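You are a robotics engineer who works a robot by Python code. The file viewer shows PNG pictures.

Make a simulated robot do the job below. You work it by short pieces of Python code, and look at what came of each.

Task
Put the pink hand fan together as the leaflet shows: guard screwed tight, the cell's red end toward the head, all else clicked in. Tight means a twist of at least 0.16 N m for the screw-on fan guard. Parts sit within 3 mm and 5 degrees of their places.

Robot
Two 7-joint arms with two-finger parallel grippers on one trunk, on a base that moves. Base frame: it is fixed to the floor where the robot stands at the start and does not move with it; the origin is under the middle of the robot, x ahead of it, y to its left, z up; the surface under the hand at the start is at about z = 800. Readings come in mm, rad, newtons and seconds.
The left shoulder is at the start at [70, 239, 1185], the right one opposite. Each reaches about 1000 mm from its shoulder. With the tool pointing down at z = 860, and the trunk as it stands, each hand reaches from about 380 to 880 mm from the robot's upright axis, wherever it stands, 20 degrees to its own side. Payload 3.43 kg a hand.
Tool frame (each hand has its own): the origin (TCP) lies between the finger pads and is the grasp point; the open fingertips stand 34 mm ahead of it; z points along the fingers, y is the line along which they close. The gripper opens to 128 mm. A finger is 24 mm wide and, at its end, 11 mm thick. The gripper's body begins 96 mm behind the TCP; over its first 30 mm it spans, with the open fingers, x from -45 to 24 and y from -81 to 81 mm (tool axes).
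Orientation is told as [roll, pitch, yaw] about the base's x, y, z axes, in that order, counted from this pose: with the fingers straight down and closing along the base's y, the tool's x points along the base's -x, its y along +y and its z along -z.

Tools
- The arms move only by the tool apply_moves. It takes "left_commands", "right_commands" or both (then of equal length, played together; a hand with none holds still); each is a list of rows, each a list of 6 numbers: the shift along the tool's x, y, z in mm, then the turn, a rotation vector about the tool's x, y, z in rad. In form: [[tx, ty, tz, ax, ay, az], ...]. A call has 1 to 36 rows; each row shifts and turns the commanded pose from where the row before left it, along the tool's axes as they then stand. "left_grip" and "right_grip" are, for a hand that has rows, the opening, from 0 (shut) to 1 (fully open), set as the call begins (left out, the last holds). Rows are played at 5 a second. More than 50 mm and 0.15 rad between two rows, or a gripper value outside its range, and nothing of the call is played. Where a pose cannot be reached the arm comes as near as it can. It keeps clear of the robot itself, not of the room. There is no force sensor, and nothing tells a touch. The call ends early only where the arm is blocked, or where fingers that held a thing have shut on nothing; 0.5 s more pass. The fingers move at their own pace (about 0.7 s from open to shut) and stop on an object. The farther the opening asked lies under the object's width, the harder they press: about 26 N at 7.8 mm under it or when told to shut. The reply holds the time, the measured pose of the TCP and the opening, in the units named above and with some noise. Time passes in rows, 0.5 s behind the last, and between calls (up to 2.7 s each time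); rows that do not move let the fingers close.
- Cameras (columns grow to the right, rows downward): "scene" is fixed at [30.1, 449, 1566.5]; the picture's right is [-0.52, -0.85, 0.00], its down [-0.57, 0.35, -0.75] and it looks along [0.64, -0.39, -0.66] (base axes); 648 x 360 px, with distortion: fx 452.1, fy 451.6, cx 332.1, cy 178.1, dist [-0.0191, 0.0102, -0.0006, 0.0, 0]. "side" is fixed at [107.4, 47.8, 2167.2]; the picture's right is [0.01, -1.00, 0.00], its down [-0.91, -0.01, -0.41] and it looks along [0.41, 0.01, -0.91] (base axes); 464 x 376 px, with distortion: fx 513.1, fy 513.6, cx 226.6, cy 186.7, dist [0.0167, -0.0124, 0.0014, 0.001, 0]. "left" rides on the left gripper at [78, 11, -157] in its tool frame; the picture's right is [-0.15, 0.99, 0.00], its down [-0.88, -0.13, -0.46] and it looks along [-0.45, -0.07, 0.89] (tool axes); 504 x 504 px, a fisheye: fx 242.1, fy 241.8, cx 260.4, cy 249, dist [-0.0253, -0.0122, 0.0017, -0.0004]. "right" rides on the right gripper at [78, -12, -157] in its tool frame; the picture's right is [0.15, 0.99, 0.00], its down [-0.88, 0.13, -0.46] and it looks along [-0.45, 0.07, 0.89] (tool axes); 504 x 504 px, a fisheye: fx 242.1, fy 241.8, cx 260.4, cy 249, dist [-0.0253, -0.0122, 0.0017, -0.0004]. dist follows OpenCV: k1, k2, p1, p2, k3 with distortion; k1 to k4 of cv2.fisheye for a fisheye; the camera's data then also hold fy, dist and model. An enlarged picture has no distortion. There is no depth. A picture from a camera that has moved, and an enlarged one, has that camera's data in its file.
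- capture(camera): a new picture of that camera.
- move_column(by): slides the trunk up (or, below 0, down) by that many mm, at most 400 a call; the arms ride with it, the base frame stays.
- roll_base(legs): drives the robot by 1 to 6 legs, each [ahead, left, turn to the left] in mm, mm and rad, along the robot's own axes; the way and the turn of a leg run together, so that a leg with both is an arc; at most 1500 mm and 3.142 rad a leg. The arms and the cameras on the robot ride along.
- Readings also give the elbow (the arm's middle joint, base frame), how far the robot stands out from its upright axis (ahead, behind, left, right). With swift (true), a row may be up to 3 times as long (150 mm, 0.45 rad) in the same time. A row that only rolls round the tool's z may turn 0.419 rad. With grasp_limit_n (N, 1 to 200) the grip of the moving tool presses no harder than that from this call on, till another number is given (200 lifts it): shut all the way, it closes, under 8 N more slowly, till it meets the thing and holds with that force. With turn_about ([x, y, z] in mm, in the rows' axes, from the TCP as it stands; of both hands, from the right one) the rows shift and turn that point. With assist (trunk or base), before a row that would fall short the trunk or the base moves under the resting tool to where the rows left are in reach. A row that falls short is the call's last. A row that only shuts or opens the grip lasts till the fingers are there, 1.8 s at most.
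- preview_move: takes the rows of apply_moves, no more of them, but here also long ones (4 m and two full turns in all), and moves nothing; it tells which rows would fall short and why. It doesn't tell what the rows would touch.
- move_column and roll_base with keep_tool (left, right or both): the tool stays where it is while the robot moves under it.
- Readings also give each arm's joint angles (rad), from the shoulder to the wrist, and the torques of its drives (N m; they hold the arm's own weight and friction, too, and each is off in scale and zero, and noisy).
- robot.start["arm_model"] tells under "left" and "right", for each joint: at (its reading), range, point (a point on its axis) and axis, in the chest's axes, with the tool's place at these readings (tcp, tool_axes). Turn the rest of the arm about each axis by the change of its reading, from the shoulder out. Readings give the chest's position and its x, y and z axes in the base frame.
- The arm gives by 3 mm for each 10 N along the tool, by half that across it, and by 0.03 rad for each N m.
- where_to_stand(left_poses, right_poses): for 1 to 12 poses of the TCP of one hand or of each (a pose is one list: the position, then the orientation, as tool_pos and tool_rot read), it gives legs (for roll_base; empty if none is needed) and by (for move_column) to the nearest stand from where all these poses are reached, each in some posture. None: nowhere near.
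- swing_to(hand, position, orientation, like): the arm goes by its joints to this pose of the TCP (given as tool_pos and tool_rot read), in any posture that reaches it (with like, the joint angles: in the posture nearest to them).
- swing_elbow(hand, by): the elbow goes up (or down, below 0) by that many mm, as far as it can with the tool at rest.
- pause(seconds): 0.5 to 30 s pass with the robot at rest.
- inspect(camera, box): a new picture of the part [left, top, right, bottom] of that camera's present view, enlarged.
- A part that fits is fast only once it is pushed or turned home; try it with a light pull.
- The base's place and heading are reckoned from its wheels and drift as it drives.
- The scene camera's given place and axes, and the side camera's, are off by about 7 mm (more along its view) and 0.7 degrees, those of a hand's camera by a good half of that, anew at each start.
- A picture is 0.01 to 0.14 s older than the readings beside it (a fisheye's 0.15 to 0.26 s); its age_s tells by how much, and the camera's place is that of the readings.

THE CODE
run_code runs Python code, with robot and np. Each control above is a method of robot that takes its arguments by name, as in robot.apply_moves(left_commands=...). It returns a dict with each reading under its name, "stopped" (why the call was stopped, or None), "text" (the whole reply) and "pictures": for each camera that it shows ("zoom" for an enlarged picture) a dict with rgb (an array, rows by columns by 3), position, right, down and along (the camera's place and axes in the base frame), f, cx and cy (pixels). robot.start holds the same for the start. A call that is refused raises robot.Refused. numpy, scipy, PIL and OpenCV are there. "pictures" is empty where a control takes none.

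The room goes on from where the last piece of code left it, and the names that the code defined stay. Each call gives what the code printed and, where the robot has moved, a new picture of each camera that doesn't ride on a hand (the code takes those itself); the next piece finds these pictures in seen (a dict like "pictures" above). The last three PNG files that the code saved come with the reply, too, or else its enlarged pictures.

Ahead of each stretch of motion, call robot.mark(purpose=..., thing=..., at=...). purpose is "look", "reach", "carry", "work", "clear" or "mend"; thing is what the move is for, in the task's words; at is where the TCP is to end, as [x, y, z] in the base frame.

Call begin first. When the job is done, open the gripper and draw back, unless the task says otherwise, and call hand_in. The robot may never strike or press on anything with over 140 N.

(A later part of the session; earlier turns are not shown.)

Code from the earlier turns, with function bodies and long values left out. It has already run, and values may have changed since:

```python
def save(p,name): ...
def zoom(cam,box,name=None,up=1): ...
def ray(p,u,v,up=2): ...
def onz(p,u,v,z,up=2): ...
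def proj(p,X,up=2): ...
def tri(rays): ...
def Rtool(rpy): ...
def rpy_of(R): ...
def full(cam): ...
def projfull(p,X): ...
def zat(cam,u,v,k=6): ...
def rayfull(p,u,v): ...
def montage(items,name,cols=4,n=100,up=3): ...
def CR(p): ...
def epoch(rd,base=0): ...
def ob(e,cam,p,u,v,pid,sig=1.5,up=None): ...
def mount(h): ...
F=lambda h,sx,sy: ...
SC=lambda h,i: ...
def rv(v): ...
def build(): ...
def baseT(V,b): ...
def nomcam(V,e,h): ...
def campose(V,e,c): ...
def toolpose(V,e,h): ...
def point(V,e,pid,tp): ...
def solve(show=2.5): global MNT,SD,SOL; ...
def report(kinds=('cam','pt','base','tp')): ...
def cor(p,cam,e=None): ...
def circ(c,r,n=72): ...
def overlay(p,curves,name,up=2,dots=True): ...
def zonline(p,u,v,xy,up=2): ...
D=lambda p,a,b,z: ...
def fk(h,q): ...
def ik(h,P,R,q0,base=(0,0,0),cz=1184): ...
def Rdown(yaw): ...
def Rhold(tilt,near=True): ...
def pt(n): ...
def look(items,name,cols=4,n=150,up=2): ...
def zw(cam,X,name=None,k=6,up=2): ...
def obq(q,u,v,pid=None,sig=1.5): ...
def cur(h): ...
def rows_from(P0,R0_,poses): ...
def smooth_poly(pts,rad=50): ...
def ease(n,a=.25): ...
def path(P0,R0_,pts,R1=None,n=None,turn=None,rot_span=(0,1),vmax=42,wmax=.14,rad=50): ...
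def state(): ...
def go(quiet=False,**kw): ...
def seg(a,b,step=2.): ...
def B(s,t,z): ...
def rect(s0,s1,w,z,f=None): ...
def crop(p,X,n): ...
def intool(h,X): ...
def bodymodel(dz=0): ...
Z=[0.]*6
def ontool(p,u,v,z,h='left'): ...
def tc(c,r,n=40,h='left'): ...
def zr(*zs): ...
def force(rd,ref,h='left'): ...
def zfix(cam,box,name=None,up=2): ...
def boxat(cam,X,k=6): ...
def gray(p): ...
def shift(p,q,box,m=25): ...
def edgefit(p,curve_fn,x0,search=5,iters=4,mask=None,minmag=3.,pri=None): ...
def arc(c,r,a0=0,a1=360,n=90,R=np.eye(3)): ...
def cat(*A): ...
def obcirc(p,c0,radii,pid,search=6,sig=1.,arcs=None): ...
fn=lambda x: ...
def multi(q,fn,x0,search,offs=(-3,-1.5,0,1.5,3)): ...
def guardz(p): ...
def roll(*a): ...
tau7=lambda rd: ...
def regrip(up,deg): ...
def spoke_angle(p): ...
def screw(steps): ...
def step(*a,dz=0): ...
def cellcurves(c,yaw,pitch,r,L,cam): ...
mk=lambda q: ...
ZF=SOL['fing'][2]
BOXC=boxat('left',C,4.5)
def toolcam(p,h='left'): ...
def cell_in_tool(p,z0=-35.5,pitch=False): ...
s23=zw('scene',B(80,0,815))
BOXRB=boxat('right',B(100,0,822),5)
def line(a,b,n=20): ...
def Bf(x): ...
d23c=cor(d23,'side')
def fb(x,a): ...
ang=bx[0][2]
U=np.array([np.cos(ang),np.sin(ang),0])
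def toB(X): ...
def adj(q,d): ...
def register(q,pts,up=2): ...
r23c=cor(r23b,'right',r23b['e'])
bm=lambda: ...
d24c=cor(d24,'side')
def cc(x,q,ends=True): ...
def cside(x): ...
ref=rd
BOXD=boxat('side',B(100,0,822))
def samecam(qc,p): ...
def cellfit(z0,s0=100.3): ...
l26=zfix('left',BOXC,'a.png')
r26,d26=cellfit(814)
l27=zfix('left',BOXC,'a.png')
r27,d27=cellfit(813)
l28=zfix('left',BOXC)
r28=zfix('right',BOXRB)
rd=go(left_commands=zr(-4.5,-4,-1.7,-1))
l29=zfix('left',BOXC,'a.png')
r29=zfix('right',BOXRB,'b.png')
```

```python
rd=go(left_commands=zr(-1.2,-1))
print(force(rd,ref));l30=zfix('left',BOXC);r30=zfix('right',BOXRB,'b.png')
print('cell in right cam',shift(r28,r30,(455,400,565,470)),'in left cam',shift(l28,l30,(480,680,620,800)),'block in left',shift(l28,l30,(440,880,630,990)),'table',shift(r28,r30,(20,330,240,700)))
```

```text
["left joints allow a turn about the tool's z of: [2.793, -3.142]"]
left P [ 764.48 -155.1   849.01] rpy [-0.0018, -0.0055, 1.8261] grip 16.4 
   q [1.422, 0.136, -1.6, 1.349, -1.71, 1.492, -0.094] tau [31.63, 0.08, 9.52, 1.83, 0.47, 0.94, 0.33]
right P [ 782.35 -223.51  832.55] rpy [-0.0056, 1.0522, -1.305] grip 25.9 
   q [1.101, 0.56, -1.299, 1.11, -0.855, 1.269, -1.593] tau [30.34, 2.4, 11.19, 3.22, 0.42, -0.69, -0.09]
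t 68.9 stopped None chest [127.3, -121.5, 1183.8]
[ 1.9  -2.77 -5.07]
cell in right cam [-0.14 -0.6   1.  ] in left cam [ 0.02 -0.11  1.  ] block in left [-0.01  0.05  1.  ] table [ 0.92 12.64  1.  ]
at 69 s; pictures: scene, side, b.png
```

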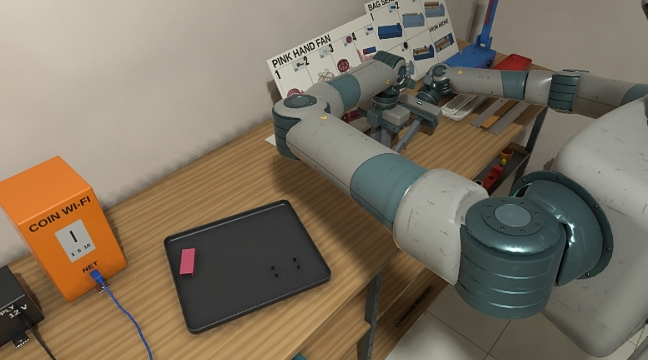

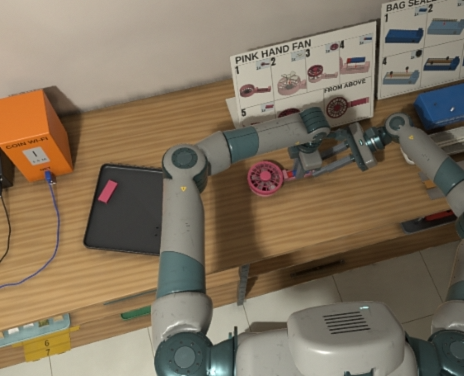

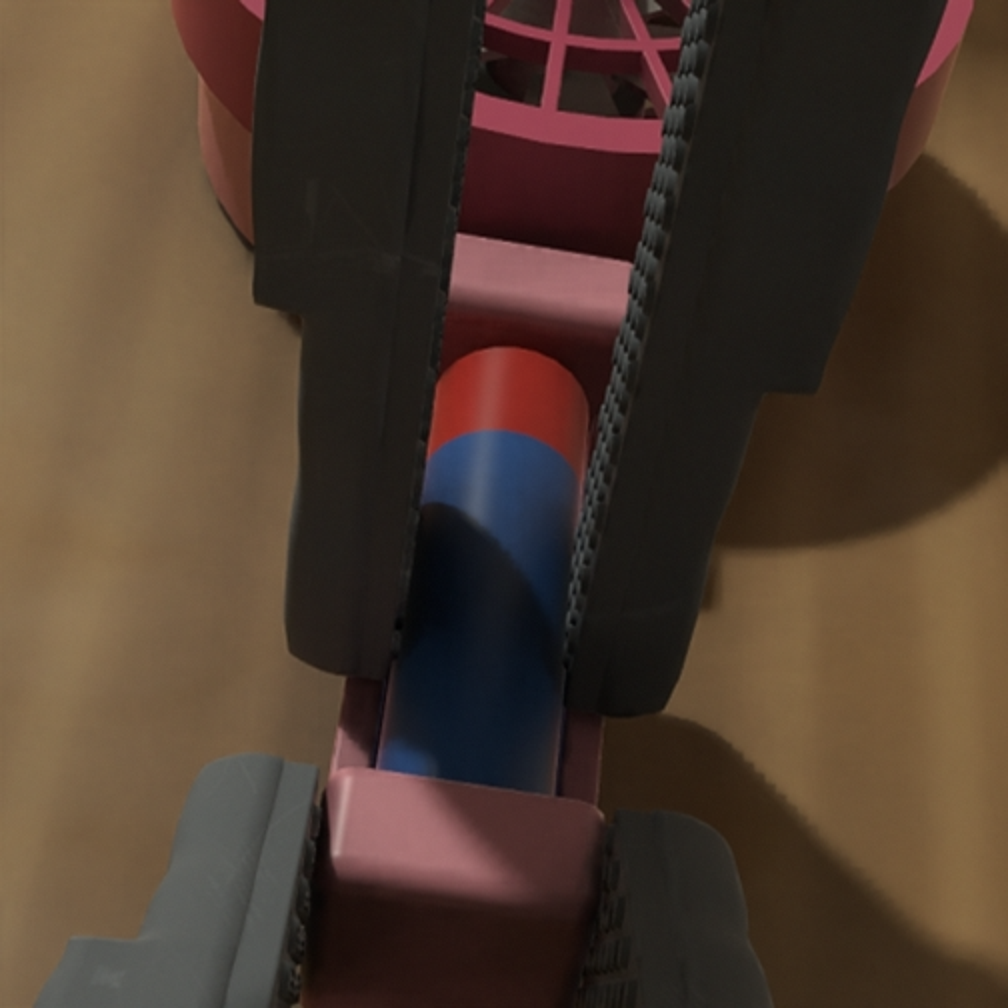

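```python
so=zfix('scene',[0,140,200,310],'a.png');do=zfix('side',[0,80,125,185],'b.png')
c1,c2,c3,c4=[pt(k) for k in('c1','c2','c3','c4')];CV=(c1+c2+c3+c4)/4;d=(c3+c4-c1-c2);aV=np.arctan2(d[1],d[0]);print(CV,np.degrees(aV),np.linalg.norm(d)/2,np.linalg.norm(c1+c4-c2-c3)/2)
```

```text
[699.34 394.44 815.88] -22.90625640850464 65.81917656206016 26.599300851869085
at 69 s; pictures: a.png, b.png
```

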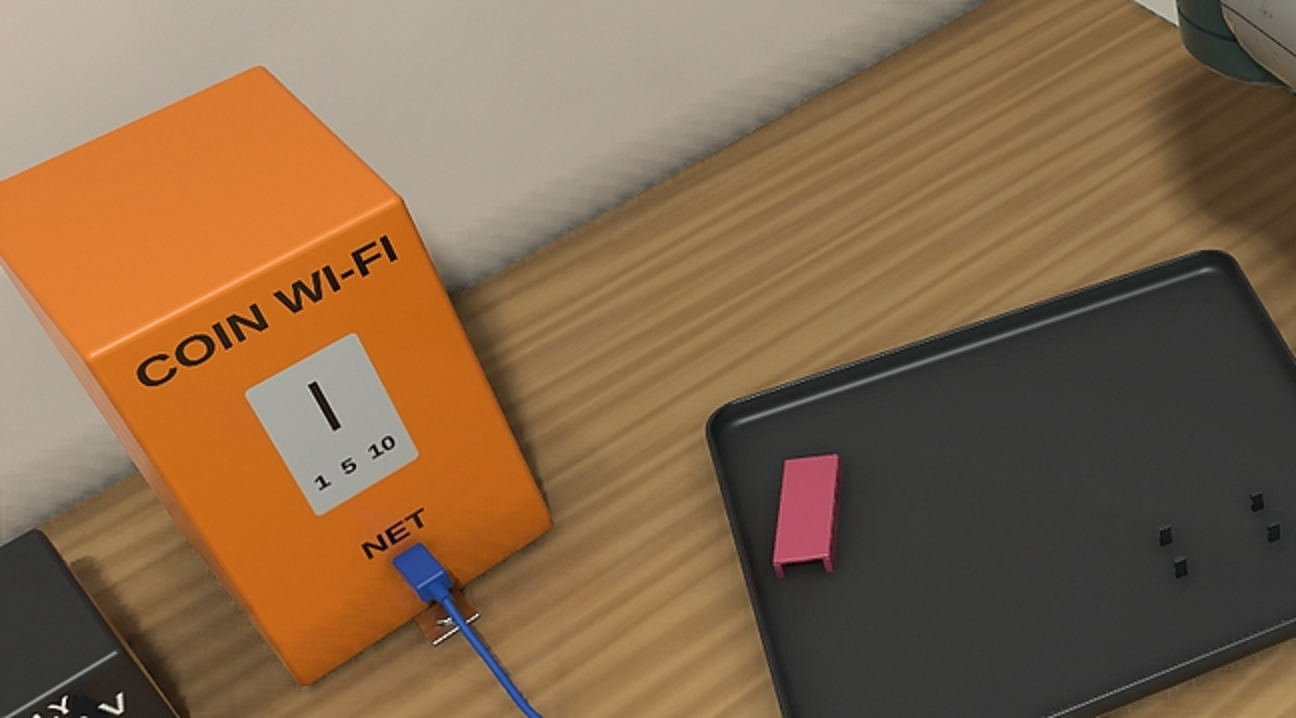

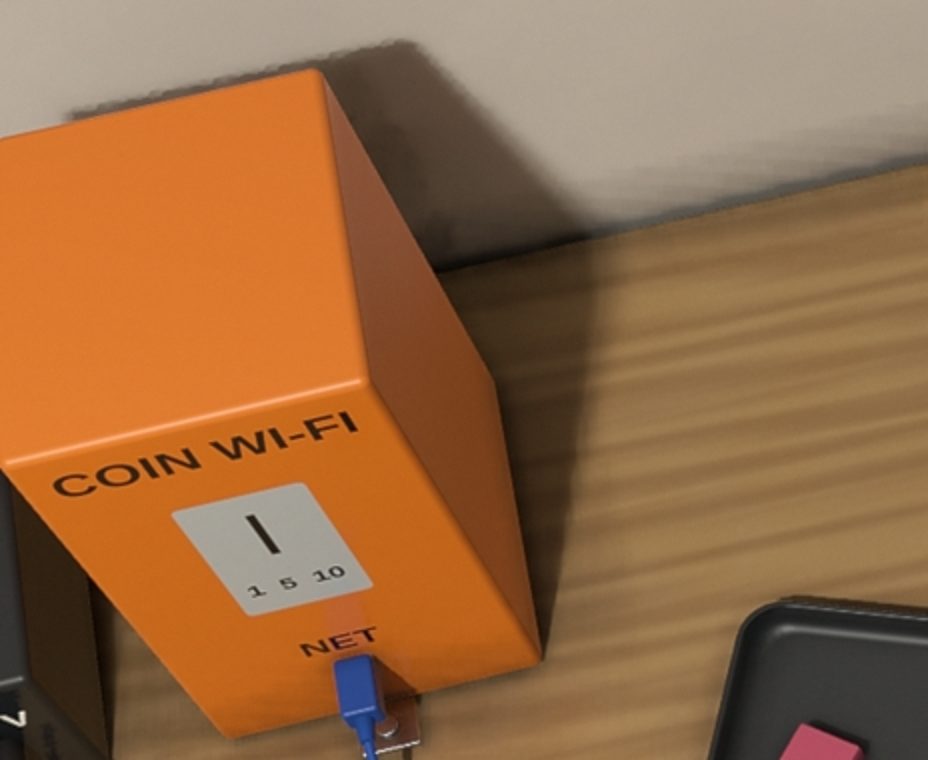

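```python
soc=cor(so,'scene');doc=cor(do,'side')
bt=tri([ray(soc,402,199),ray(doc,368,383)]);print('box',bt,onz(soc,553,524,800.3))
rimp=[onz(soc,*u,817) for u in [(722,470),(745,550),(775,660)]];print('tray rim',rimp)
assert np.linalg.norm(bt[0][:2]-CV[:2])>110
robot.mark(purpose='clear',thing='cell',at=B(100,0,900).round().tolist())
go(left_commands=zr(2.2,1.8),quiet=True)
P,R=cur('left');PV=CV+[0,0,34+18];yawV=aV+np.pi
rl=[Z]+path(P,R,[P+[0,0,85],PV+[0,0,55],PV],Rdown(yawV),rot_span=(.12,.9),vmax=42,rad=45)
pv=robot.preview_move(left_commands=rl)['text'];print(len(rl),pv);assert 'every row' in pv
robot.mark(purpose='reach',thing='cell cover',at=PV.round().tolist())
rd=go(left_commands=rl,left_grip=39/128);print('want',PV,yawV)
l31=zw('left',CV,'a.png',k=5);r31=zw('right',CV+[0,0,10],'b.png');s31=zw('scene',B(60,0,815),'c.png');d31=zw('side',B(60,0,815));r31b=zfix('right',BOXRB)
```

```text
box (array([ 766.35,  506.29, 1027.86]), [0.08, 0.08]) [770.36 506.98 800.3 ]
tray rim [array([744.5 , 423.82, 817.  ]), array([688.17, 429.04, 817.  ]), array([617.93, 436.24, 817.  ])]
["left joints allow a turn about the tool's z of: [2.793, -3.142]"]
21 every row is in reach
["left joints allow a turn about the tool's z of: [2.967, -2.967]"]
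left P [698.88 395.47 867.39] rpy [-0.0028, -0.0026, 2.7425] grip 38.6 
   q [1.419, 1.182, -1.571, 1.62, -1.641, 1.433, 0.044] tau [19.73, 2.7, 9.43, 0.81, 0.22, 0.15, 0.36]
right P [ 782.91 -221.68  830.39] rpy [-0.0019, 1.0453, -1.3041] grip 25.9 
   q [1.101, 0.56, -1.3, 1.107, -0.859, 1.267, -1.593] tau [32.4, 0.42, 12.13, 5.4, 1.45, -0.5, -0.05]
t 75.0 stopped None chest [125.7, -117.6, 1184.4]
want [699.34 394.44 867.88] 2.741803059955336
at 75 s; pictures: scene, side, a.png, b.png, c.png
```

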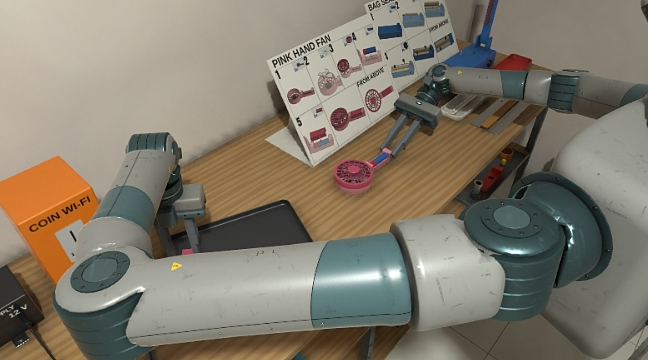

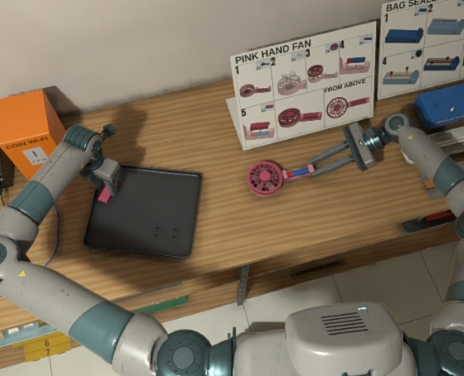

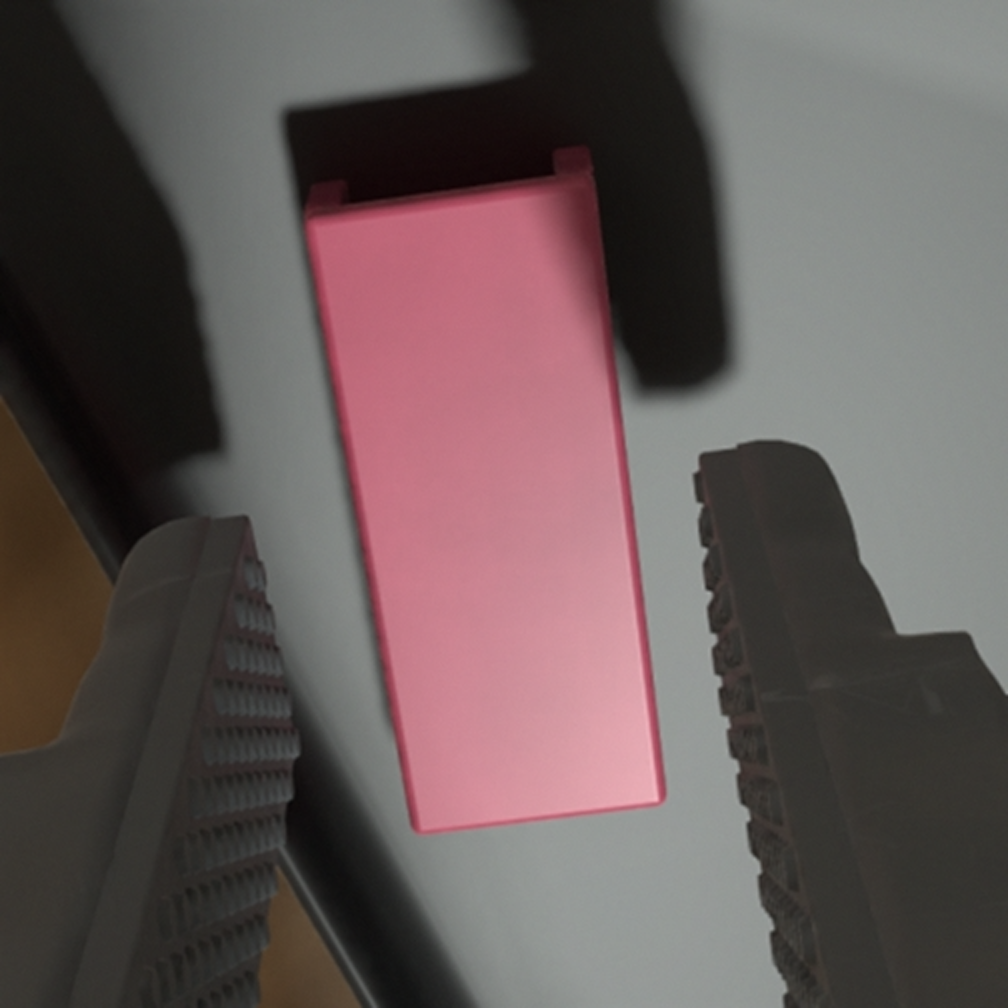

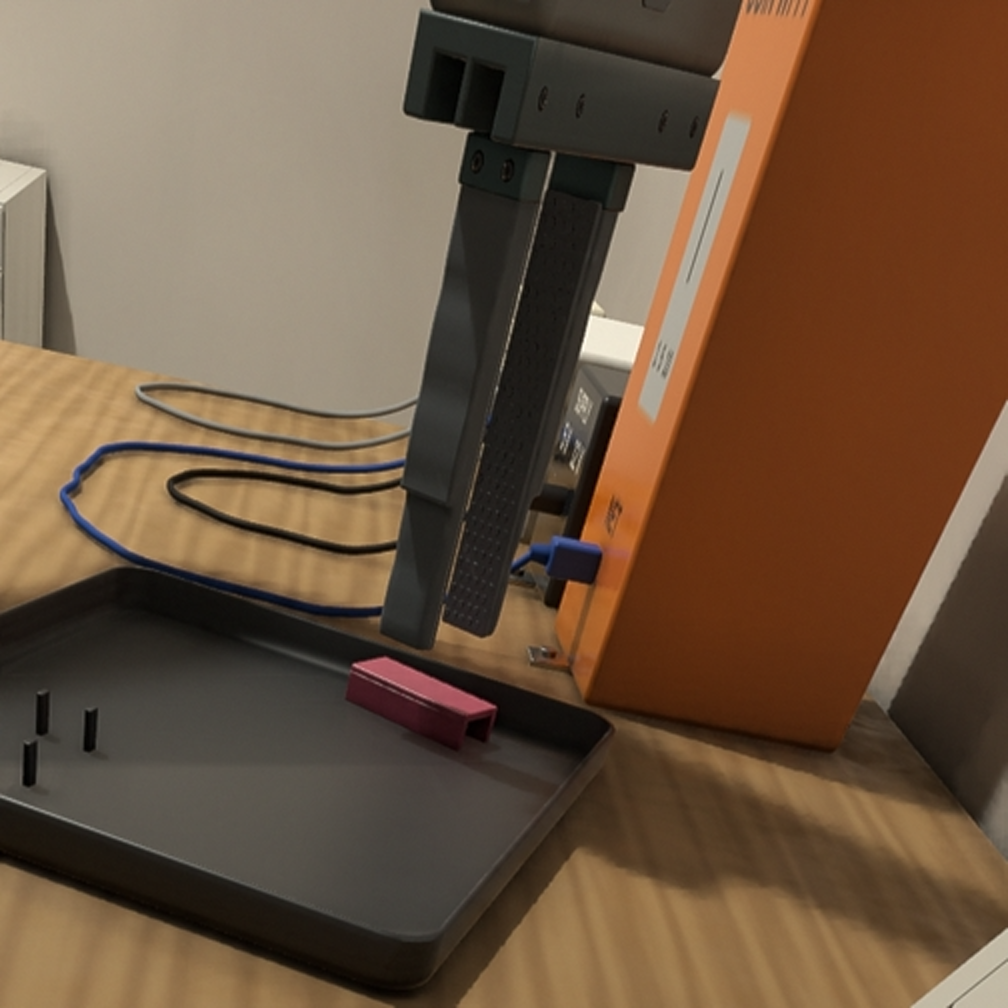

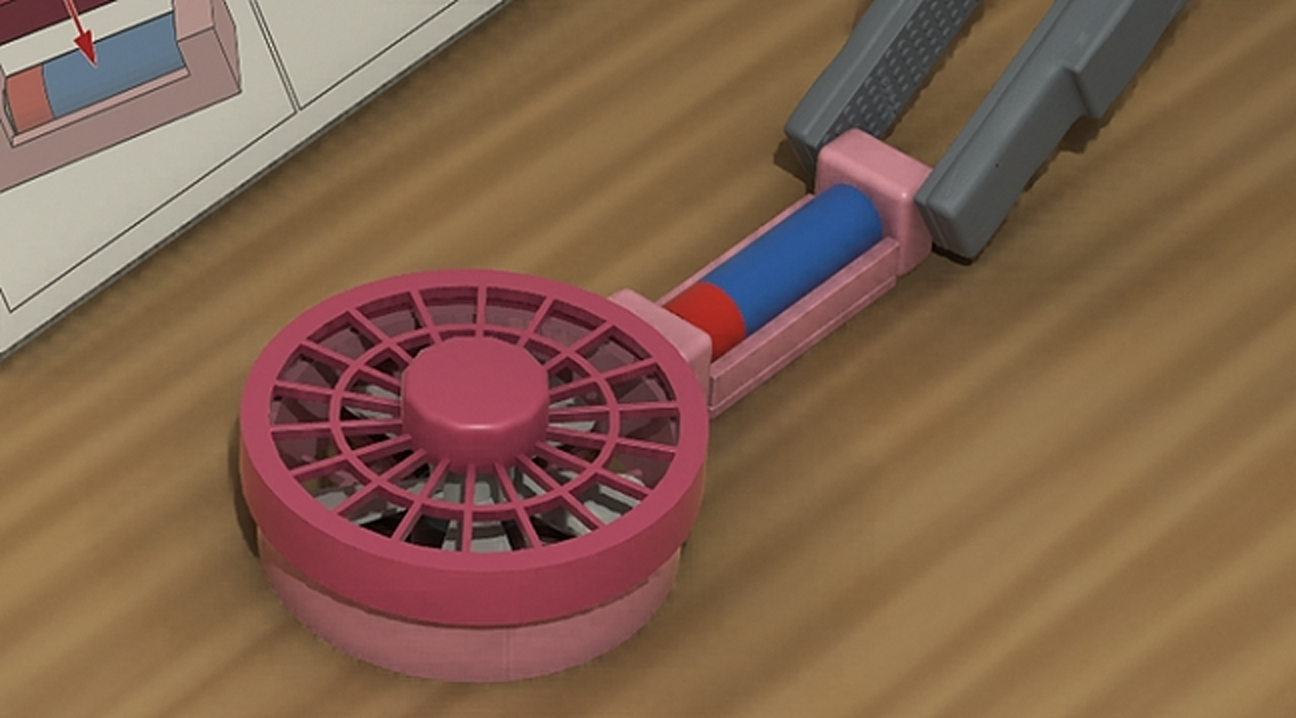

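```python
obq(l31,304,211,'c4',3);obq(l31,596,173,'c3',3);obq(l31,667,804,'c2',3);obq(l31,413,837,'c1',3)
obq(r31,497,710,'c4',2);obq(r31,467,716,'c3',2);obq(r31,350,666,'c2',2);obq(r31,386,656,'c1',2)
obq(r31,442,622,F('left',-1,-1),2);obq(l31,248,515,F('left',1,-1),3);obq(l31,698,454,F('left',1,1),3)
obq(r31,31,742,'pg1');obq(r31,92,709,'pg2')
solve();state()
c1,c2,c3,c4=[pt(k) for k in('c1','c2','c3','c4')];CV=(c1+c2+c3+c4)/4;d=(c3+c4-c1-c2);aV=np.arctan2(d[1],d[0]);print(CV,np.degrees(aV),np.linalg.norm(d)/2,np.linalg.norm(c1+c4-c2-c3)/2,intool('left',CV))
lw=zw('left',[700,420,815],k=3.5);lwc=cor(lw,'left');r31c=cor(r31,'right')
Vf=Bf([CV[0],CV[1],aV])
def fing(w,s0,z): 
    c=[Vf(s0-12,w/2,z),Vf(s0+12,w/2,z),Vf(s0+12,w/2+11,z),Vf(s0-12,w/2+11,z)];return np.vstack([seg(c[i],c[(i+1)%4],1.) for i in range(4)])
cv=[seg(rimp[0],rimp[2]),fing(33,4,817)]
overlay(lwc,cv,'a.png');overlay(crop(soc,CV,180),cv,'b.png',6);overlay(crop(r31c,CV,240),cv,'c.png',4)
```

```text
rms 0.4775174604032753
  big 11 scene ('F', 'left', -1, -1) [-2.99  0.61]
left P [698.87 395.25 867.33] rpy [-0.0028, -0.0025, 2.7432] grip 38.6 
   q [1.419, 1.182, -1.571, 1.62, -1.641, 1.433, 0.044] tau [19.73, 2.7, 9.43, 0.81, 0.22, 0.15, 0.36]
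right P [ 782.59 -221.43  831.01] rpy [0.0002, 1.0473, -1.3011] grip 25.9 
   q [1.101, 0.56, -1.3, 1.107, -0.859, 1.267, -1.593] tau [32.4, 0.42, 12.13, 5.4, 1.45, -0.5, -0.05]
t 75.0 stopped None chest [125.7, -117.6, 1184.4]
[699.2  394.44 815.84] -23.0320076312724 65.77117781656317 26.726221009999232 [ 0.75  0.76 51.49]
at 75 s; pictures: a.png, b.png, c.png
```

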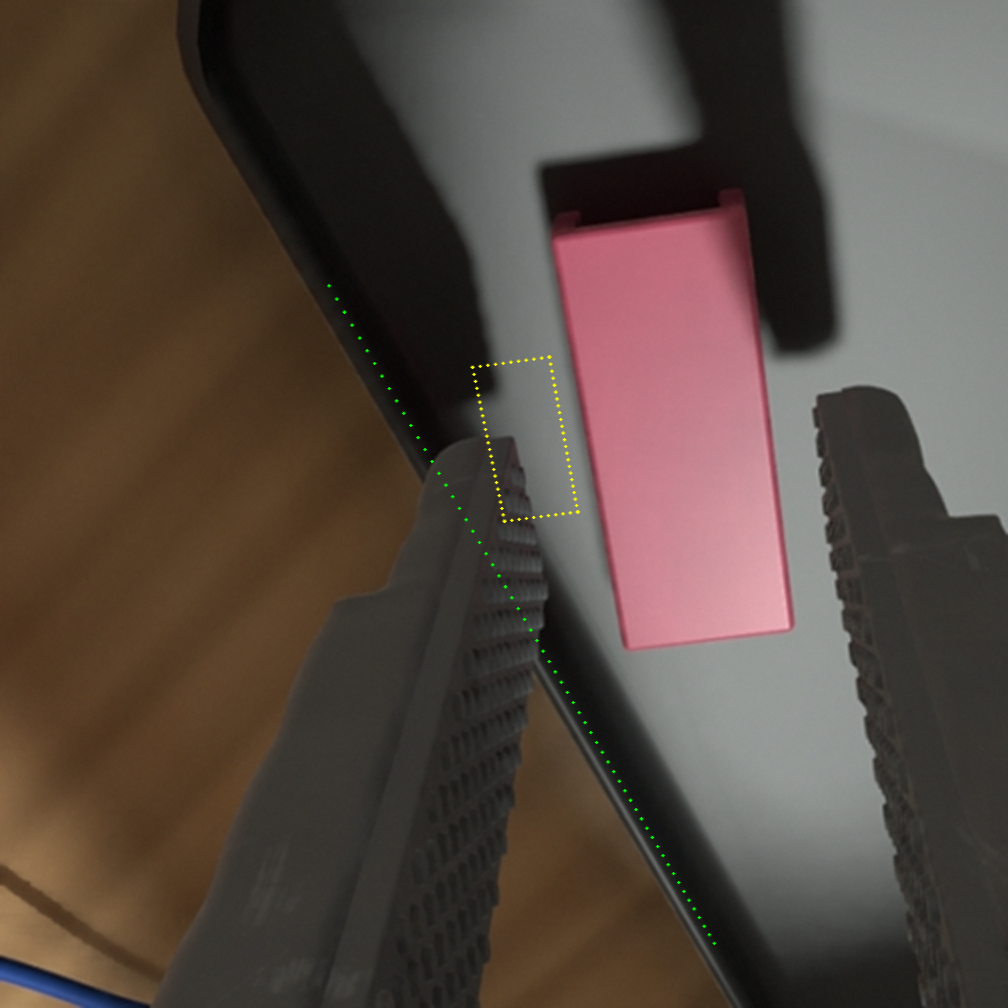

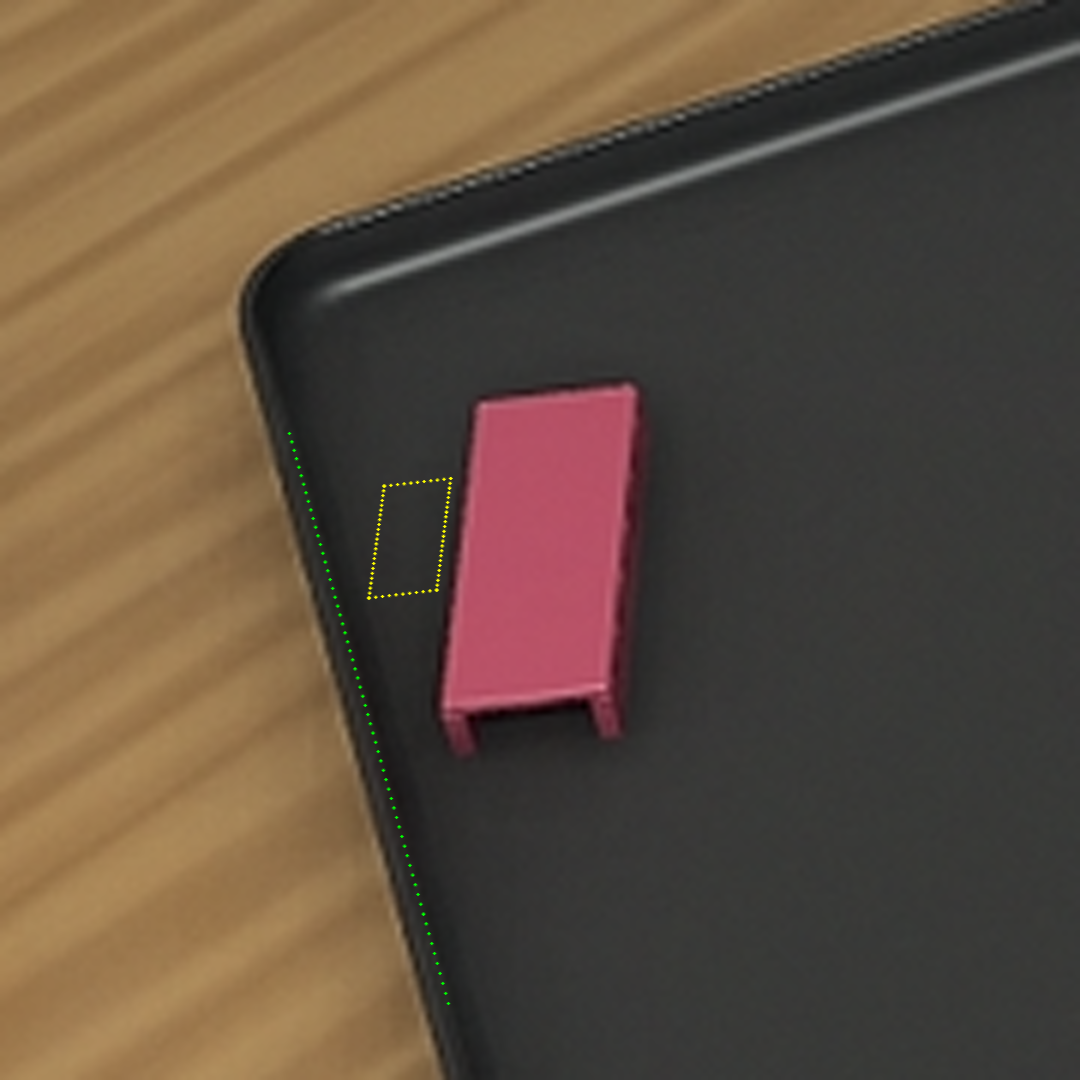

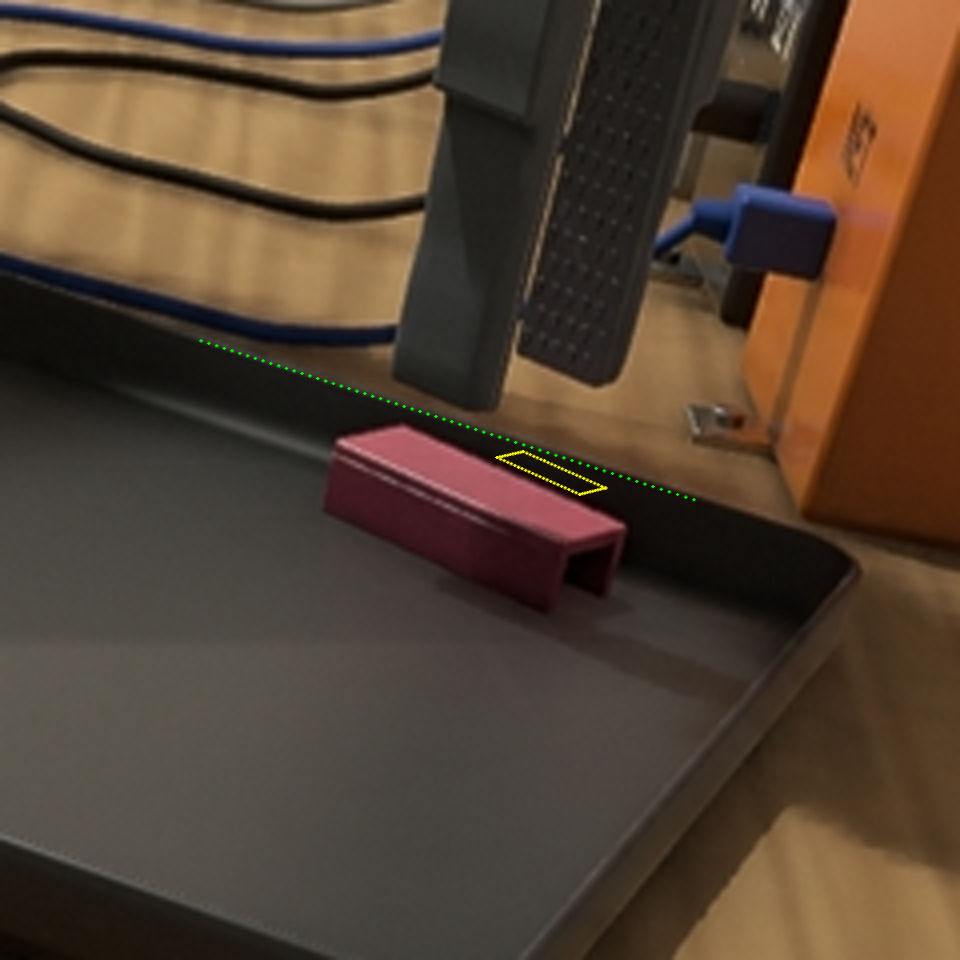

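```python
P,R=cur('left');PV=Vf(3,-0.3,CV[2]+ZF-8.2)
robot.mark(purpose='reach',thing='cell cover',at=PV.round().tolist())
ref=rd
rd=go(left_commands=path(P,R,[PV+[0,0,14],PV],Rdown(aV+np.pi),n=5),left_grip=33.5/128,quiet=True);print(force(rd,ref),rd['left_grip_width'])
l32=zfix('left',BOXC)
assert abs(force(rd,ref)[2])<4
rd=go(left_commands=[Z],left_grip=0,grasp_limit_n=24)
l33=zfix('left',BOXC,'a.png');r33=zw('right',CV+[0,0,10]);overlay(crop(cor(r33,'right'),CV,200),[],'b.png',5)
def cover_in_tool(p):
    q=toolcam(p)
    def fn(x):
        f=Bf([x[0],x[1],x[3]]);z=x[2]
        return cat(line(f(14,13.25,z-.6),f(31,13.25,z-.6)),line(f(14,-13.25,z-.6),f(31,-13.25,z-.6)),line(f(-32.8,-10,z-.3),f(-32.8,10,z-.3)),line(f(32.8,-9,z-2.5),f(32.8,9,z-2.5)))
    r=edgefit(q,fn,[-3,0,-26,0],search=8,pri=[9,9,1,.1]);print('cover in tool',r,np.degrees(r[0][3]));return r[0]
cover_in_tool(l32);xv=cover_in_tool(l33)
```

```text
["left joints allow a turn about the tool's z of: [2.967, -2.967]"]
[-0.69 -0.17  1.7 ] 33.6
["left joints allow a turn about the tool's z of: [2.967, -2.967]"]
left P [701.61 392.17 842.48] rpy [0.0011, 0.0045, 2.7414] grip 26.2 
   q [1.377, 1.166, -1.576, 1.602, -1.656, 1.382, 0.045] tau [18.41, 3.94, 8.21, 0.55, 0.21, 0.26, 0.32]
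right P [ 782.77 -221.76  830.57] rpy [-0.0007, 1.0448, -1.3032] grip 25.9 
   q [1.101, 0.56, -1.3, 1.107, -0.859, 1.267, -1.593] tau [32.0, 0.65, 12.0, 5.17, 1.45, -0.33, -0.03]
t 76.9 stopped None chest [125.5, -117.8, 1184.4]
cover in tool (array([ -4.43,   1.28, -31.24,  -0.  ]), 0.09, 51) -0.08734966949539785
cover in tool (array([ -5.19,  -0.31, -29.03,   0.  ]), 0.13, 83) 0.25820975781865174
at 77 s; pictures: scene, side, a.png, b.png
```

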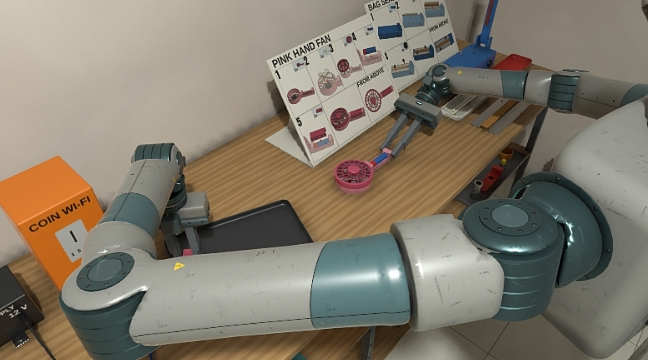

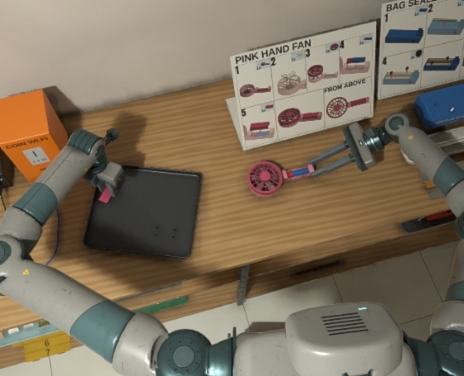

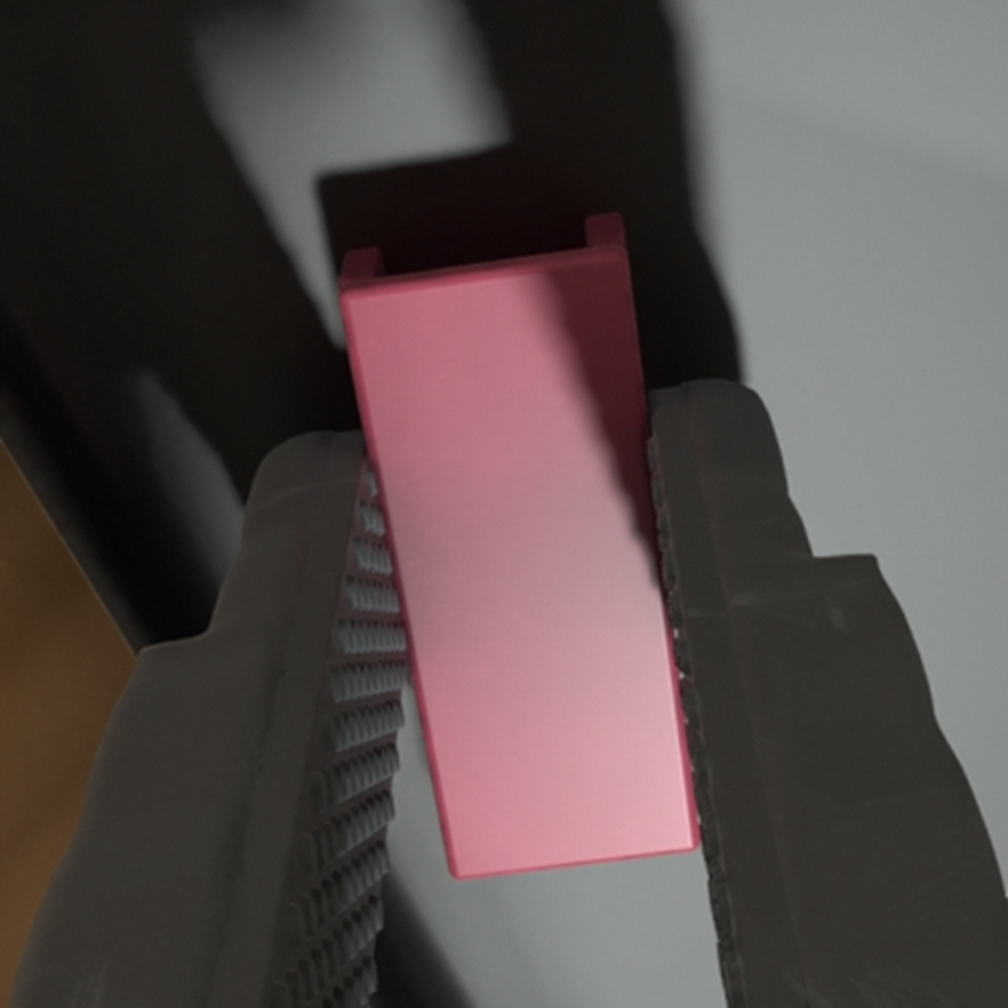

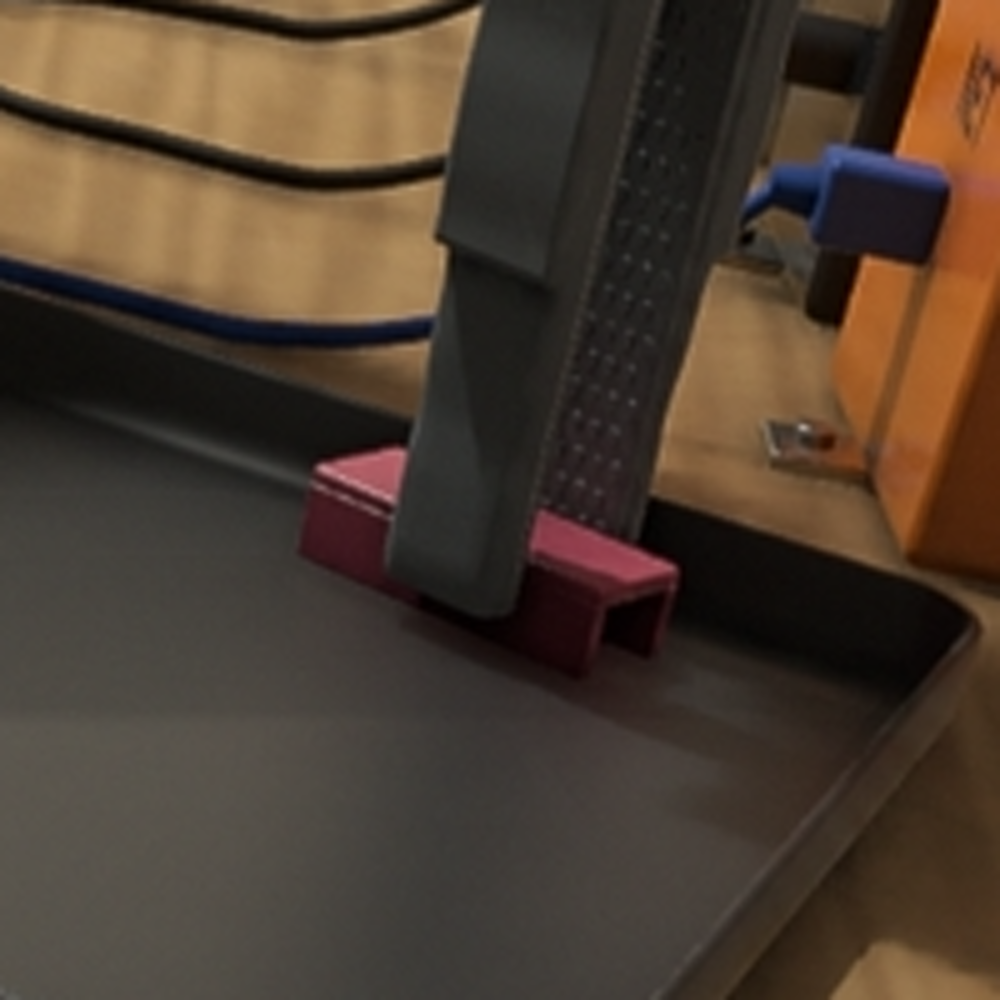

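```python
q=toolcam(l33)
for z in (25.5,26.5,27.5):
    K=np.array([onz(q,*u,-z) for u in [(339,287),(628,243),(701,850),(451,882)]]);print(z,K.mean(0),np.linalg.norm(K[0]+K[1]-K[2]-K[3])/2,np.linalg.norm(K[0]+K[3]-K[2]-K[1])/2)
s31c=cor(s31,'scene');d31c=cor(d31,'side')
print('body shift px',shift(s23,samecam(s23,zw('scene',B(80,0,815))),(300,300,700,650)))
P,R=cur('left');PT=B(99.9+4.2,0,870.)
rl=path(P,R,[P+[0,0,85],PT+[0,0,55],PT],Rdown(ang+np.pi),rot_span=(.12,.9),vmax=42,rad=45)
pv=robot.preview_move(left_commands=rl)['text'];print(len(rl),pv);assert 'every row' in pv
robot.mark(purpose='carry',thing='cell cover',at=PT.round().tolist())
rd=go(left_commands=rl);print('want',PT,ang+np.pi)
l34=zfix('left',BOXC);l34w=zw('left',B(100,0,826),'a.png',k=4);r34=zfix('right',BOXRB,'b.png');d34=zfix('side',BOXD)
overlay(crop(samecam(d24c,d34),B(100,0,820),(220,120)),[],'c.png',6)
```

```text
25.5 [ -3.56  -0.23 -25.5 ] 65.18836193507558 26.548559909005558
26.5 [ -4.03  -0.17 -26.5 ] 65.5442276860062 26.69348950882515
27.5 [ -4.49  -0.11 -27.5 ] 65.9000934369368 26.83841910864473
body shift px [-0.58  0.46  0.96]
20 every row is in reach
["left joints allow a turn about the tool's z of: [2.793, -3.142]"]
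left P [ 766.22 -157.78  869.46] rpy [0.0018, -0.0057, 1.8215] grip 26.2 
   q [1.442, 0.129, -1.588, 1.346, -1.691, 1.513, -0.098] tau [28.98, -0.73, 8.79, 1.04, 0.3, 0.01, 0.3]
right P [ 782.95 -223.25  832.35] rpy [-0.0028, 1.0467, -1.303] grip 25.9 
   q [1.098, 0.559, -1.3, 1.105, -0.86, 1.265, -1.599] tau [32.05, 0.73, 11.73, 4.88, 1.48, -0.45, 0.0]
t 82.1 stopped None chest [126.7, -120.8, 1187.9]
want [ 765.72 -157.4   870.  ] 1.8254829547091402
at 82 s; pictures: scene, side, a.png, b.png, c.png
```

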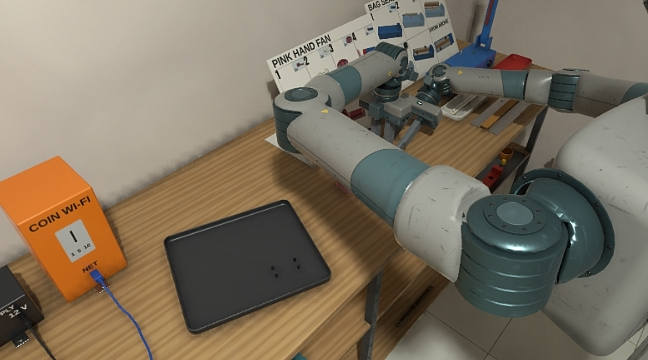

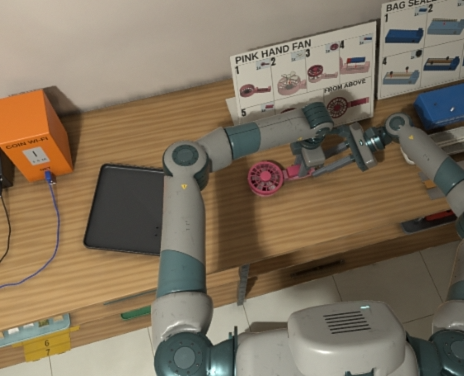

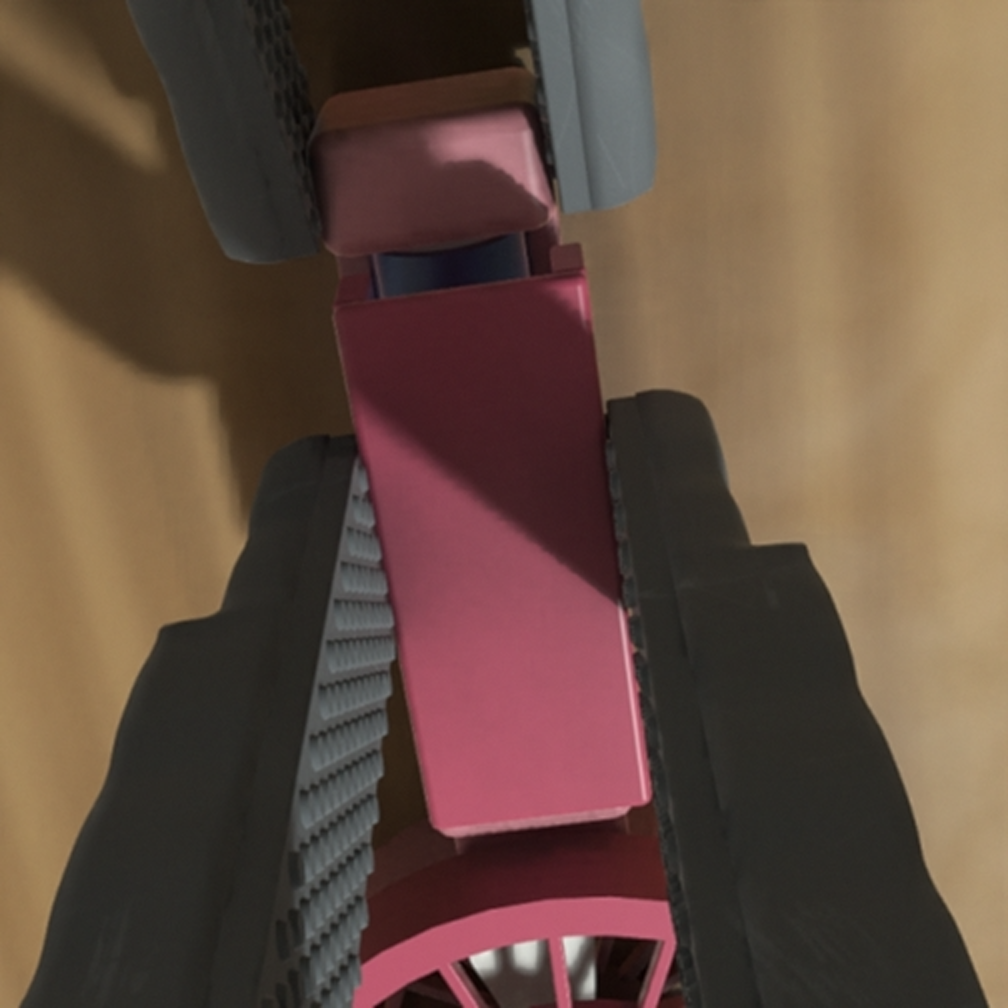

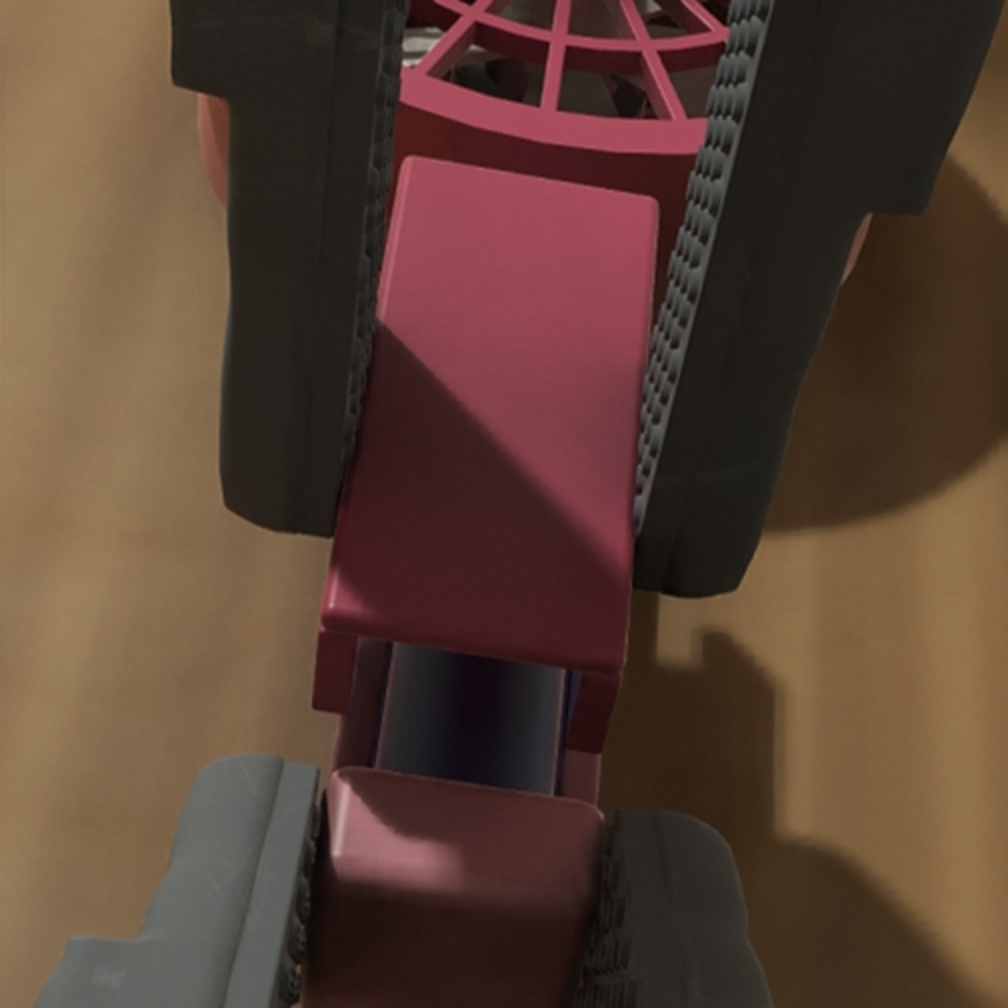

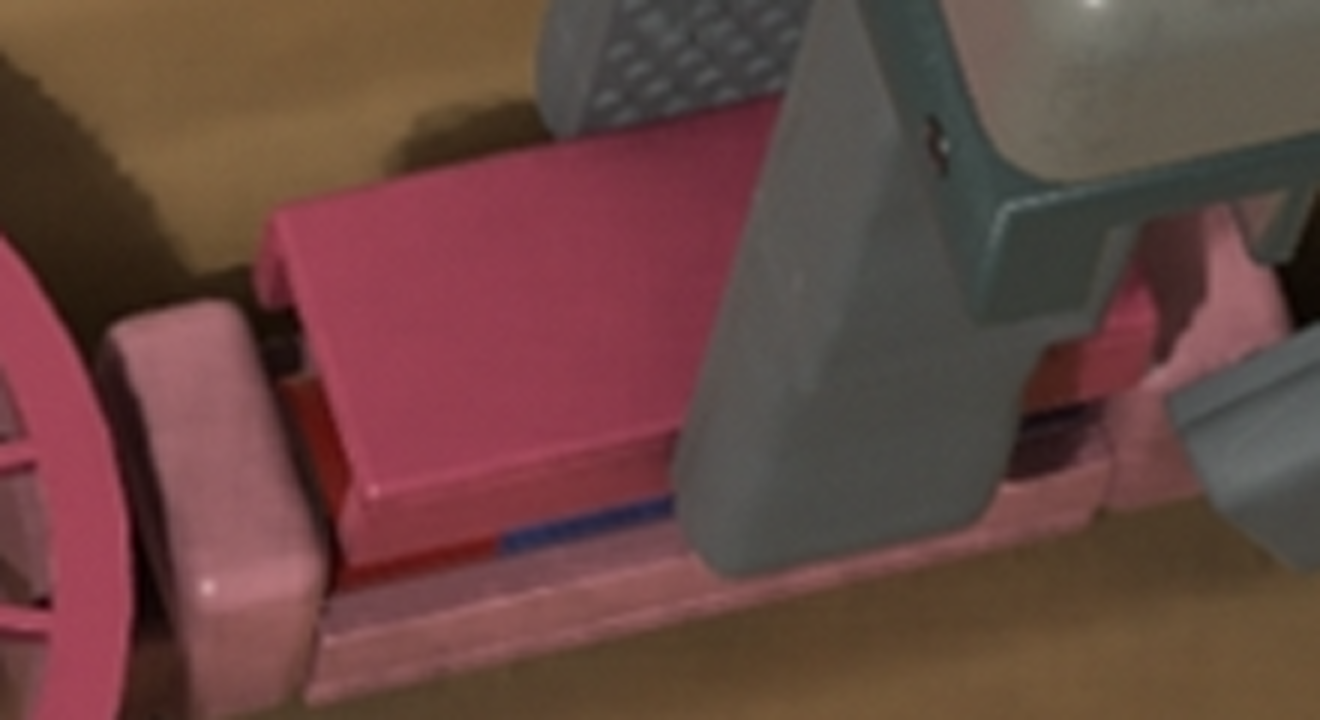

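```python
T_=np.array([-U[1],U[0],0])
rreg=dict(r23c);rreg['position']=r23c['position']+0.77*T_-0.45*U+[0,0,.3]
d34c=samecam(d24c,d34)
# body shift as the side camera sees it
fr=lambda x:cat(arc(B(x[0],x[1],834.9),50.3,-140,-10,60),arc(B(x[0],x[1],834.9),43.9,-140,-10,60))
a=edgefit(d23c,fr,[0,0],search=3)[0];b=edgefit(d34c,fr,[0,0],search=3)[0];print('body shift',a,b,b-a);sh=b-a
def covfn(x,view):
    Rc=rv([0,0,ang+x[3]])@rv([0,x[4],0]);c=B(*x[:3]);f=lambda s,t,z:c+Rc@[s,t,z];L=32.75;W=13.3
    if view=='side': return cat(line(f(-L,-9,-2),f(-L,9,-2)),line(f(-30,W-.2,-.3),f(-10,W-.2,-.3)),line(f(-30,-W,-12.5),f(-10,-W,-12.5)),line(f(-L,W-.2,-3),f(-L,W-.2,-11),8),line(f(-L,10.5,-12.5),f(-L,12.8,-12.5),8),line(f(L,-W,-2),f(L,-W,-11),12))
    if view=='right': return cat(line(f(-L+.2,-11,-.2),f(-L+.2,11,-.2)),line(f(-31,W-.1,-.5),f(-20,W-.1,-.5)),line(f(-31,-W+.1,-.5),f(-24,-W+.1,-.5),10),line(f(22,W-.1,-.5),f(31,W-.1,-.5)),line(f(22,-W+.1,-.5),f(31,-W+.1,-.5)),line(f(L-.2,-9,-2.8),f(L-.2,9,-2.8)),line(f(L,-12.7,-12.6),f(L,-10.3,-12.6),8),line(f(L,12.7,-12.6),f(L,10.3,-12.6),8))
def covfit(r,d,z0):
    rc=samecam(rreg,r);dc=samecam(d24c,d);dc['position']=d24c['position']-sh[0]*U-sh[1]*T_
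    fx=edgefit([(rc,lambda x:covfn(x,'right')),(dc,lambda x:covfn(x,'side'))],None,[99.9,0,z0,0,0],search=5,pri=[9,9,9,.05,.01]);print(fx,np.degrees(fx[0][3:]))
    overlay(crop(dc,B(100,0,820),(220,120)),[covfn(fx[0],'side')[0][::2],rect(66.6,133.2,13.3,812.9)],'c.png',6);overlay(rc,[covfn(fx[0],'right')[0][::2],rect(66.6,133.2,13.3,812.9)],'b.png');return fx[0]
xv=covfit(r34,d34,843)
# cross-check in the left camera: guard ring and cover in the tool frame
q=toolcam(l34w);zg=-26.5-(xv[2]-834.9)
print(edgefit(q,lambda x:cat(arc([x[0],x[1],zg],50.3,-14,20,40),arc([x[0],x[1],zg],43.9,-14,20,40)),[-104,0],search=8))
print(np.array([onz(q,*u,-26.5) for u in [(333,306),(587,268),(652,803),(431,831)]]).mean(0))
```

```text
body shift [-0.05 -0.1 ] [ 1.19 -0.44] [ 1.24 -0.34]
(array([ 99.32,  -0.72, 842.79,  -0.02,   0.  ]), 0.35, 125) [-1.18  0.21]
(array([-104.6 ,    1.53]), 0.43, 76)
[ -3.88  -0.05 -26.5 ]
at 82 s; pictures: c.png, b.png
```

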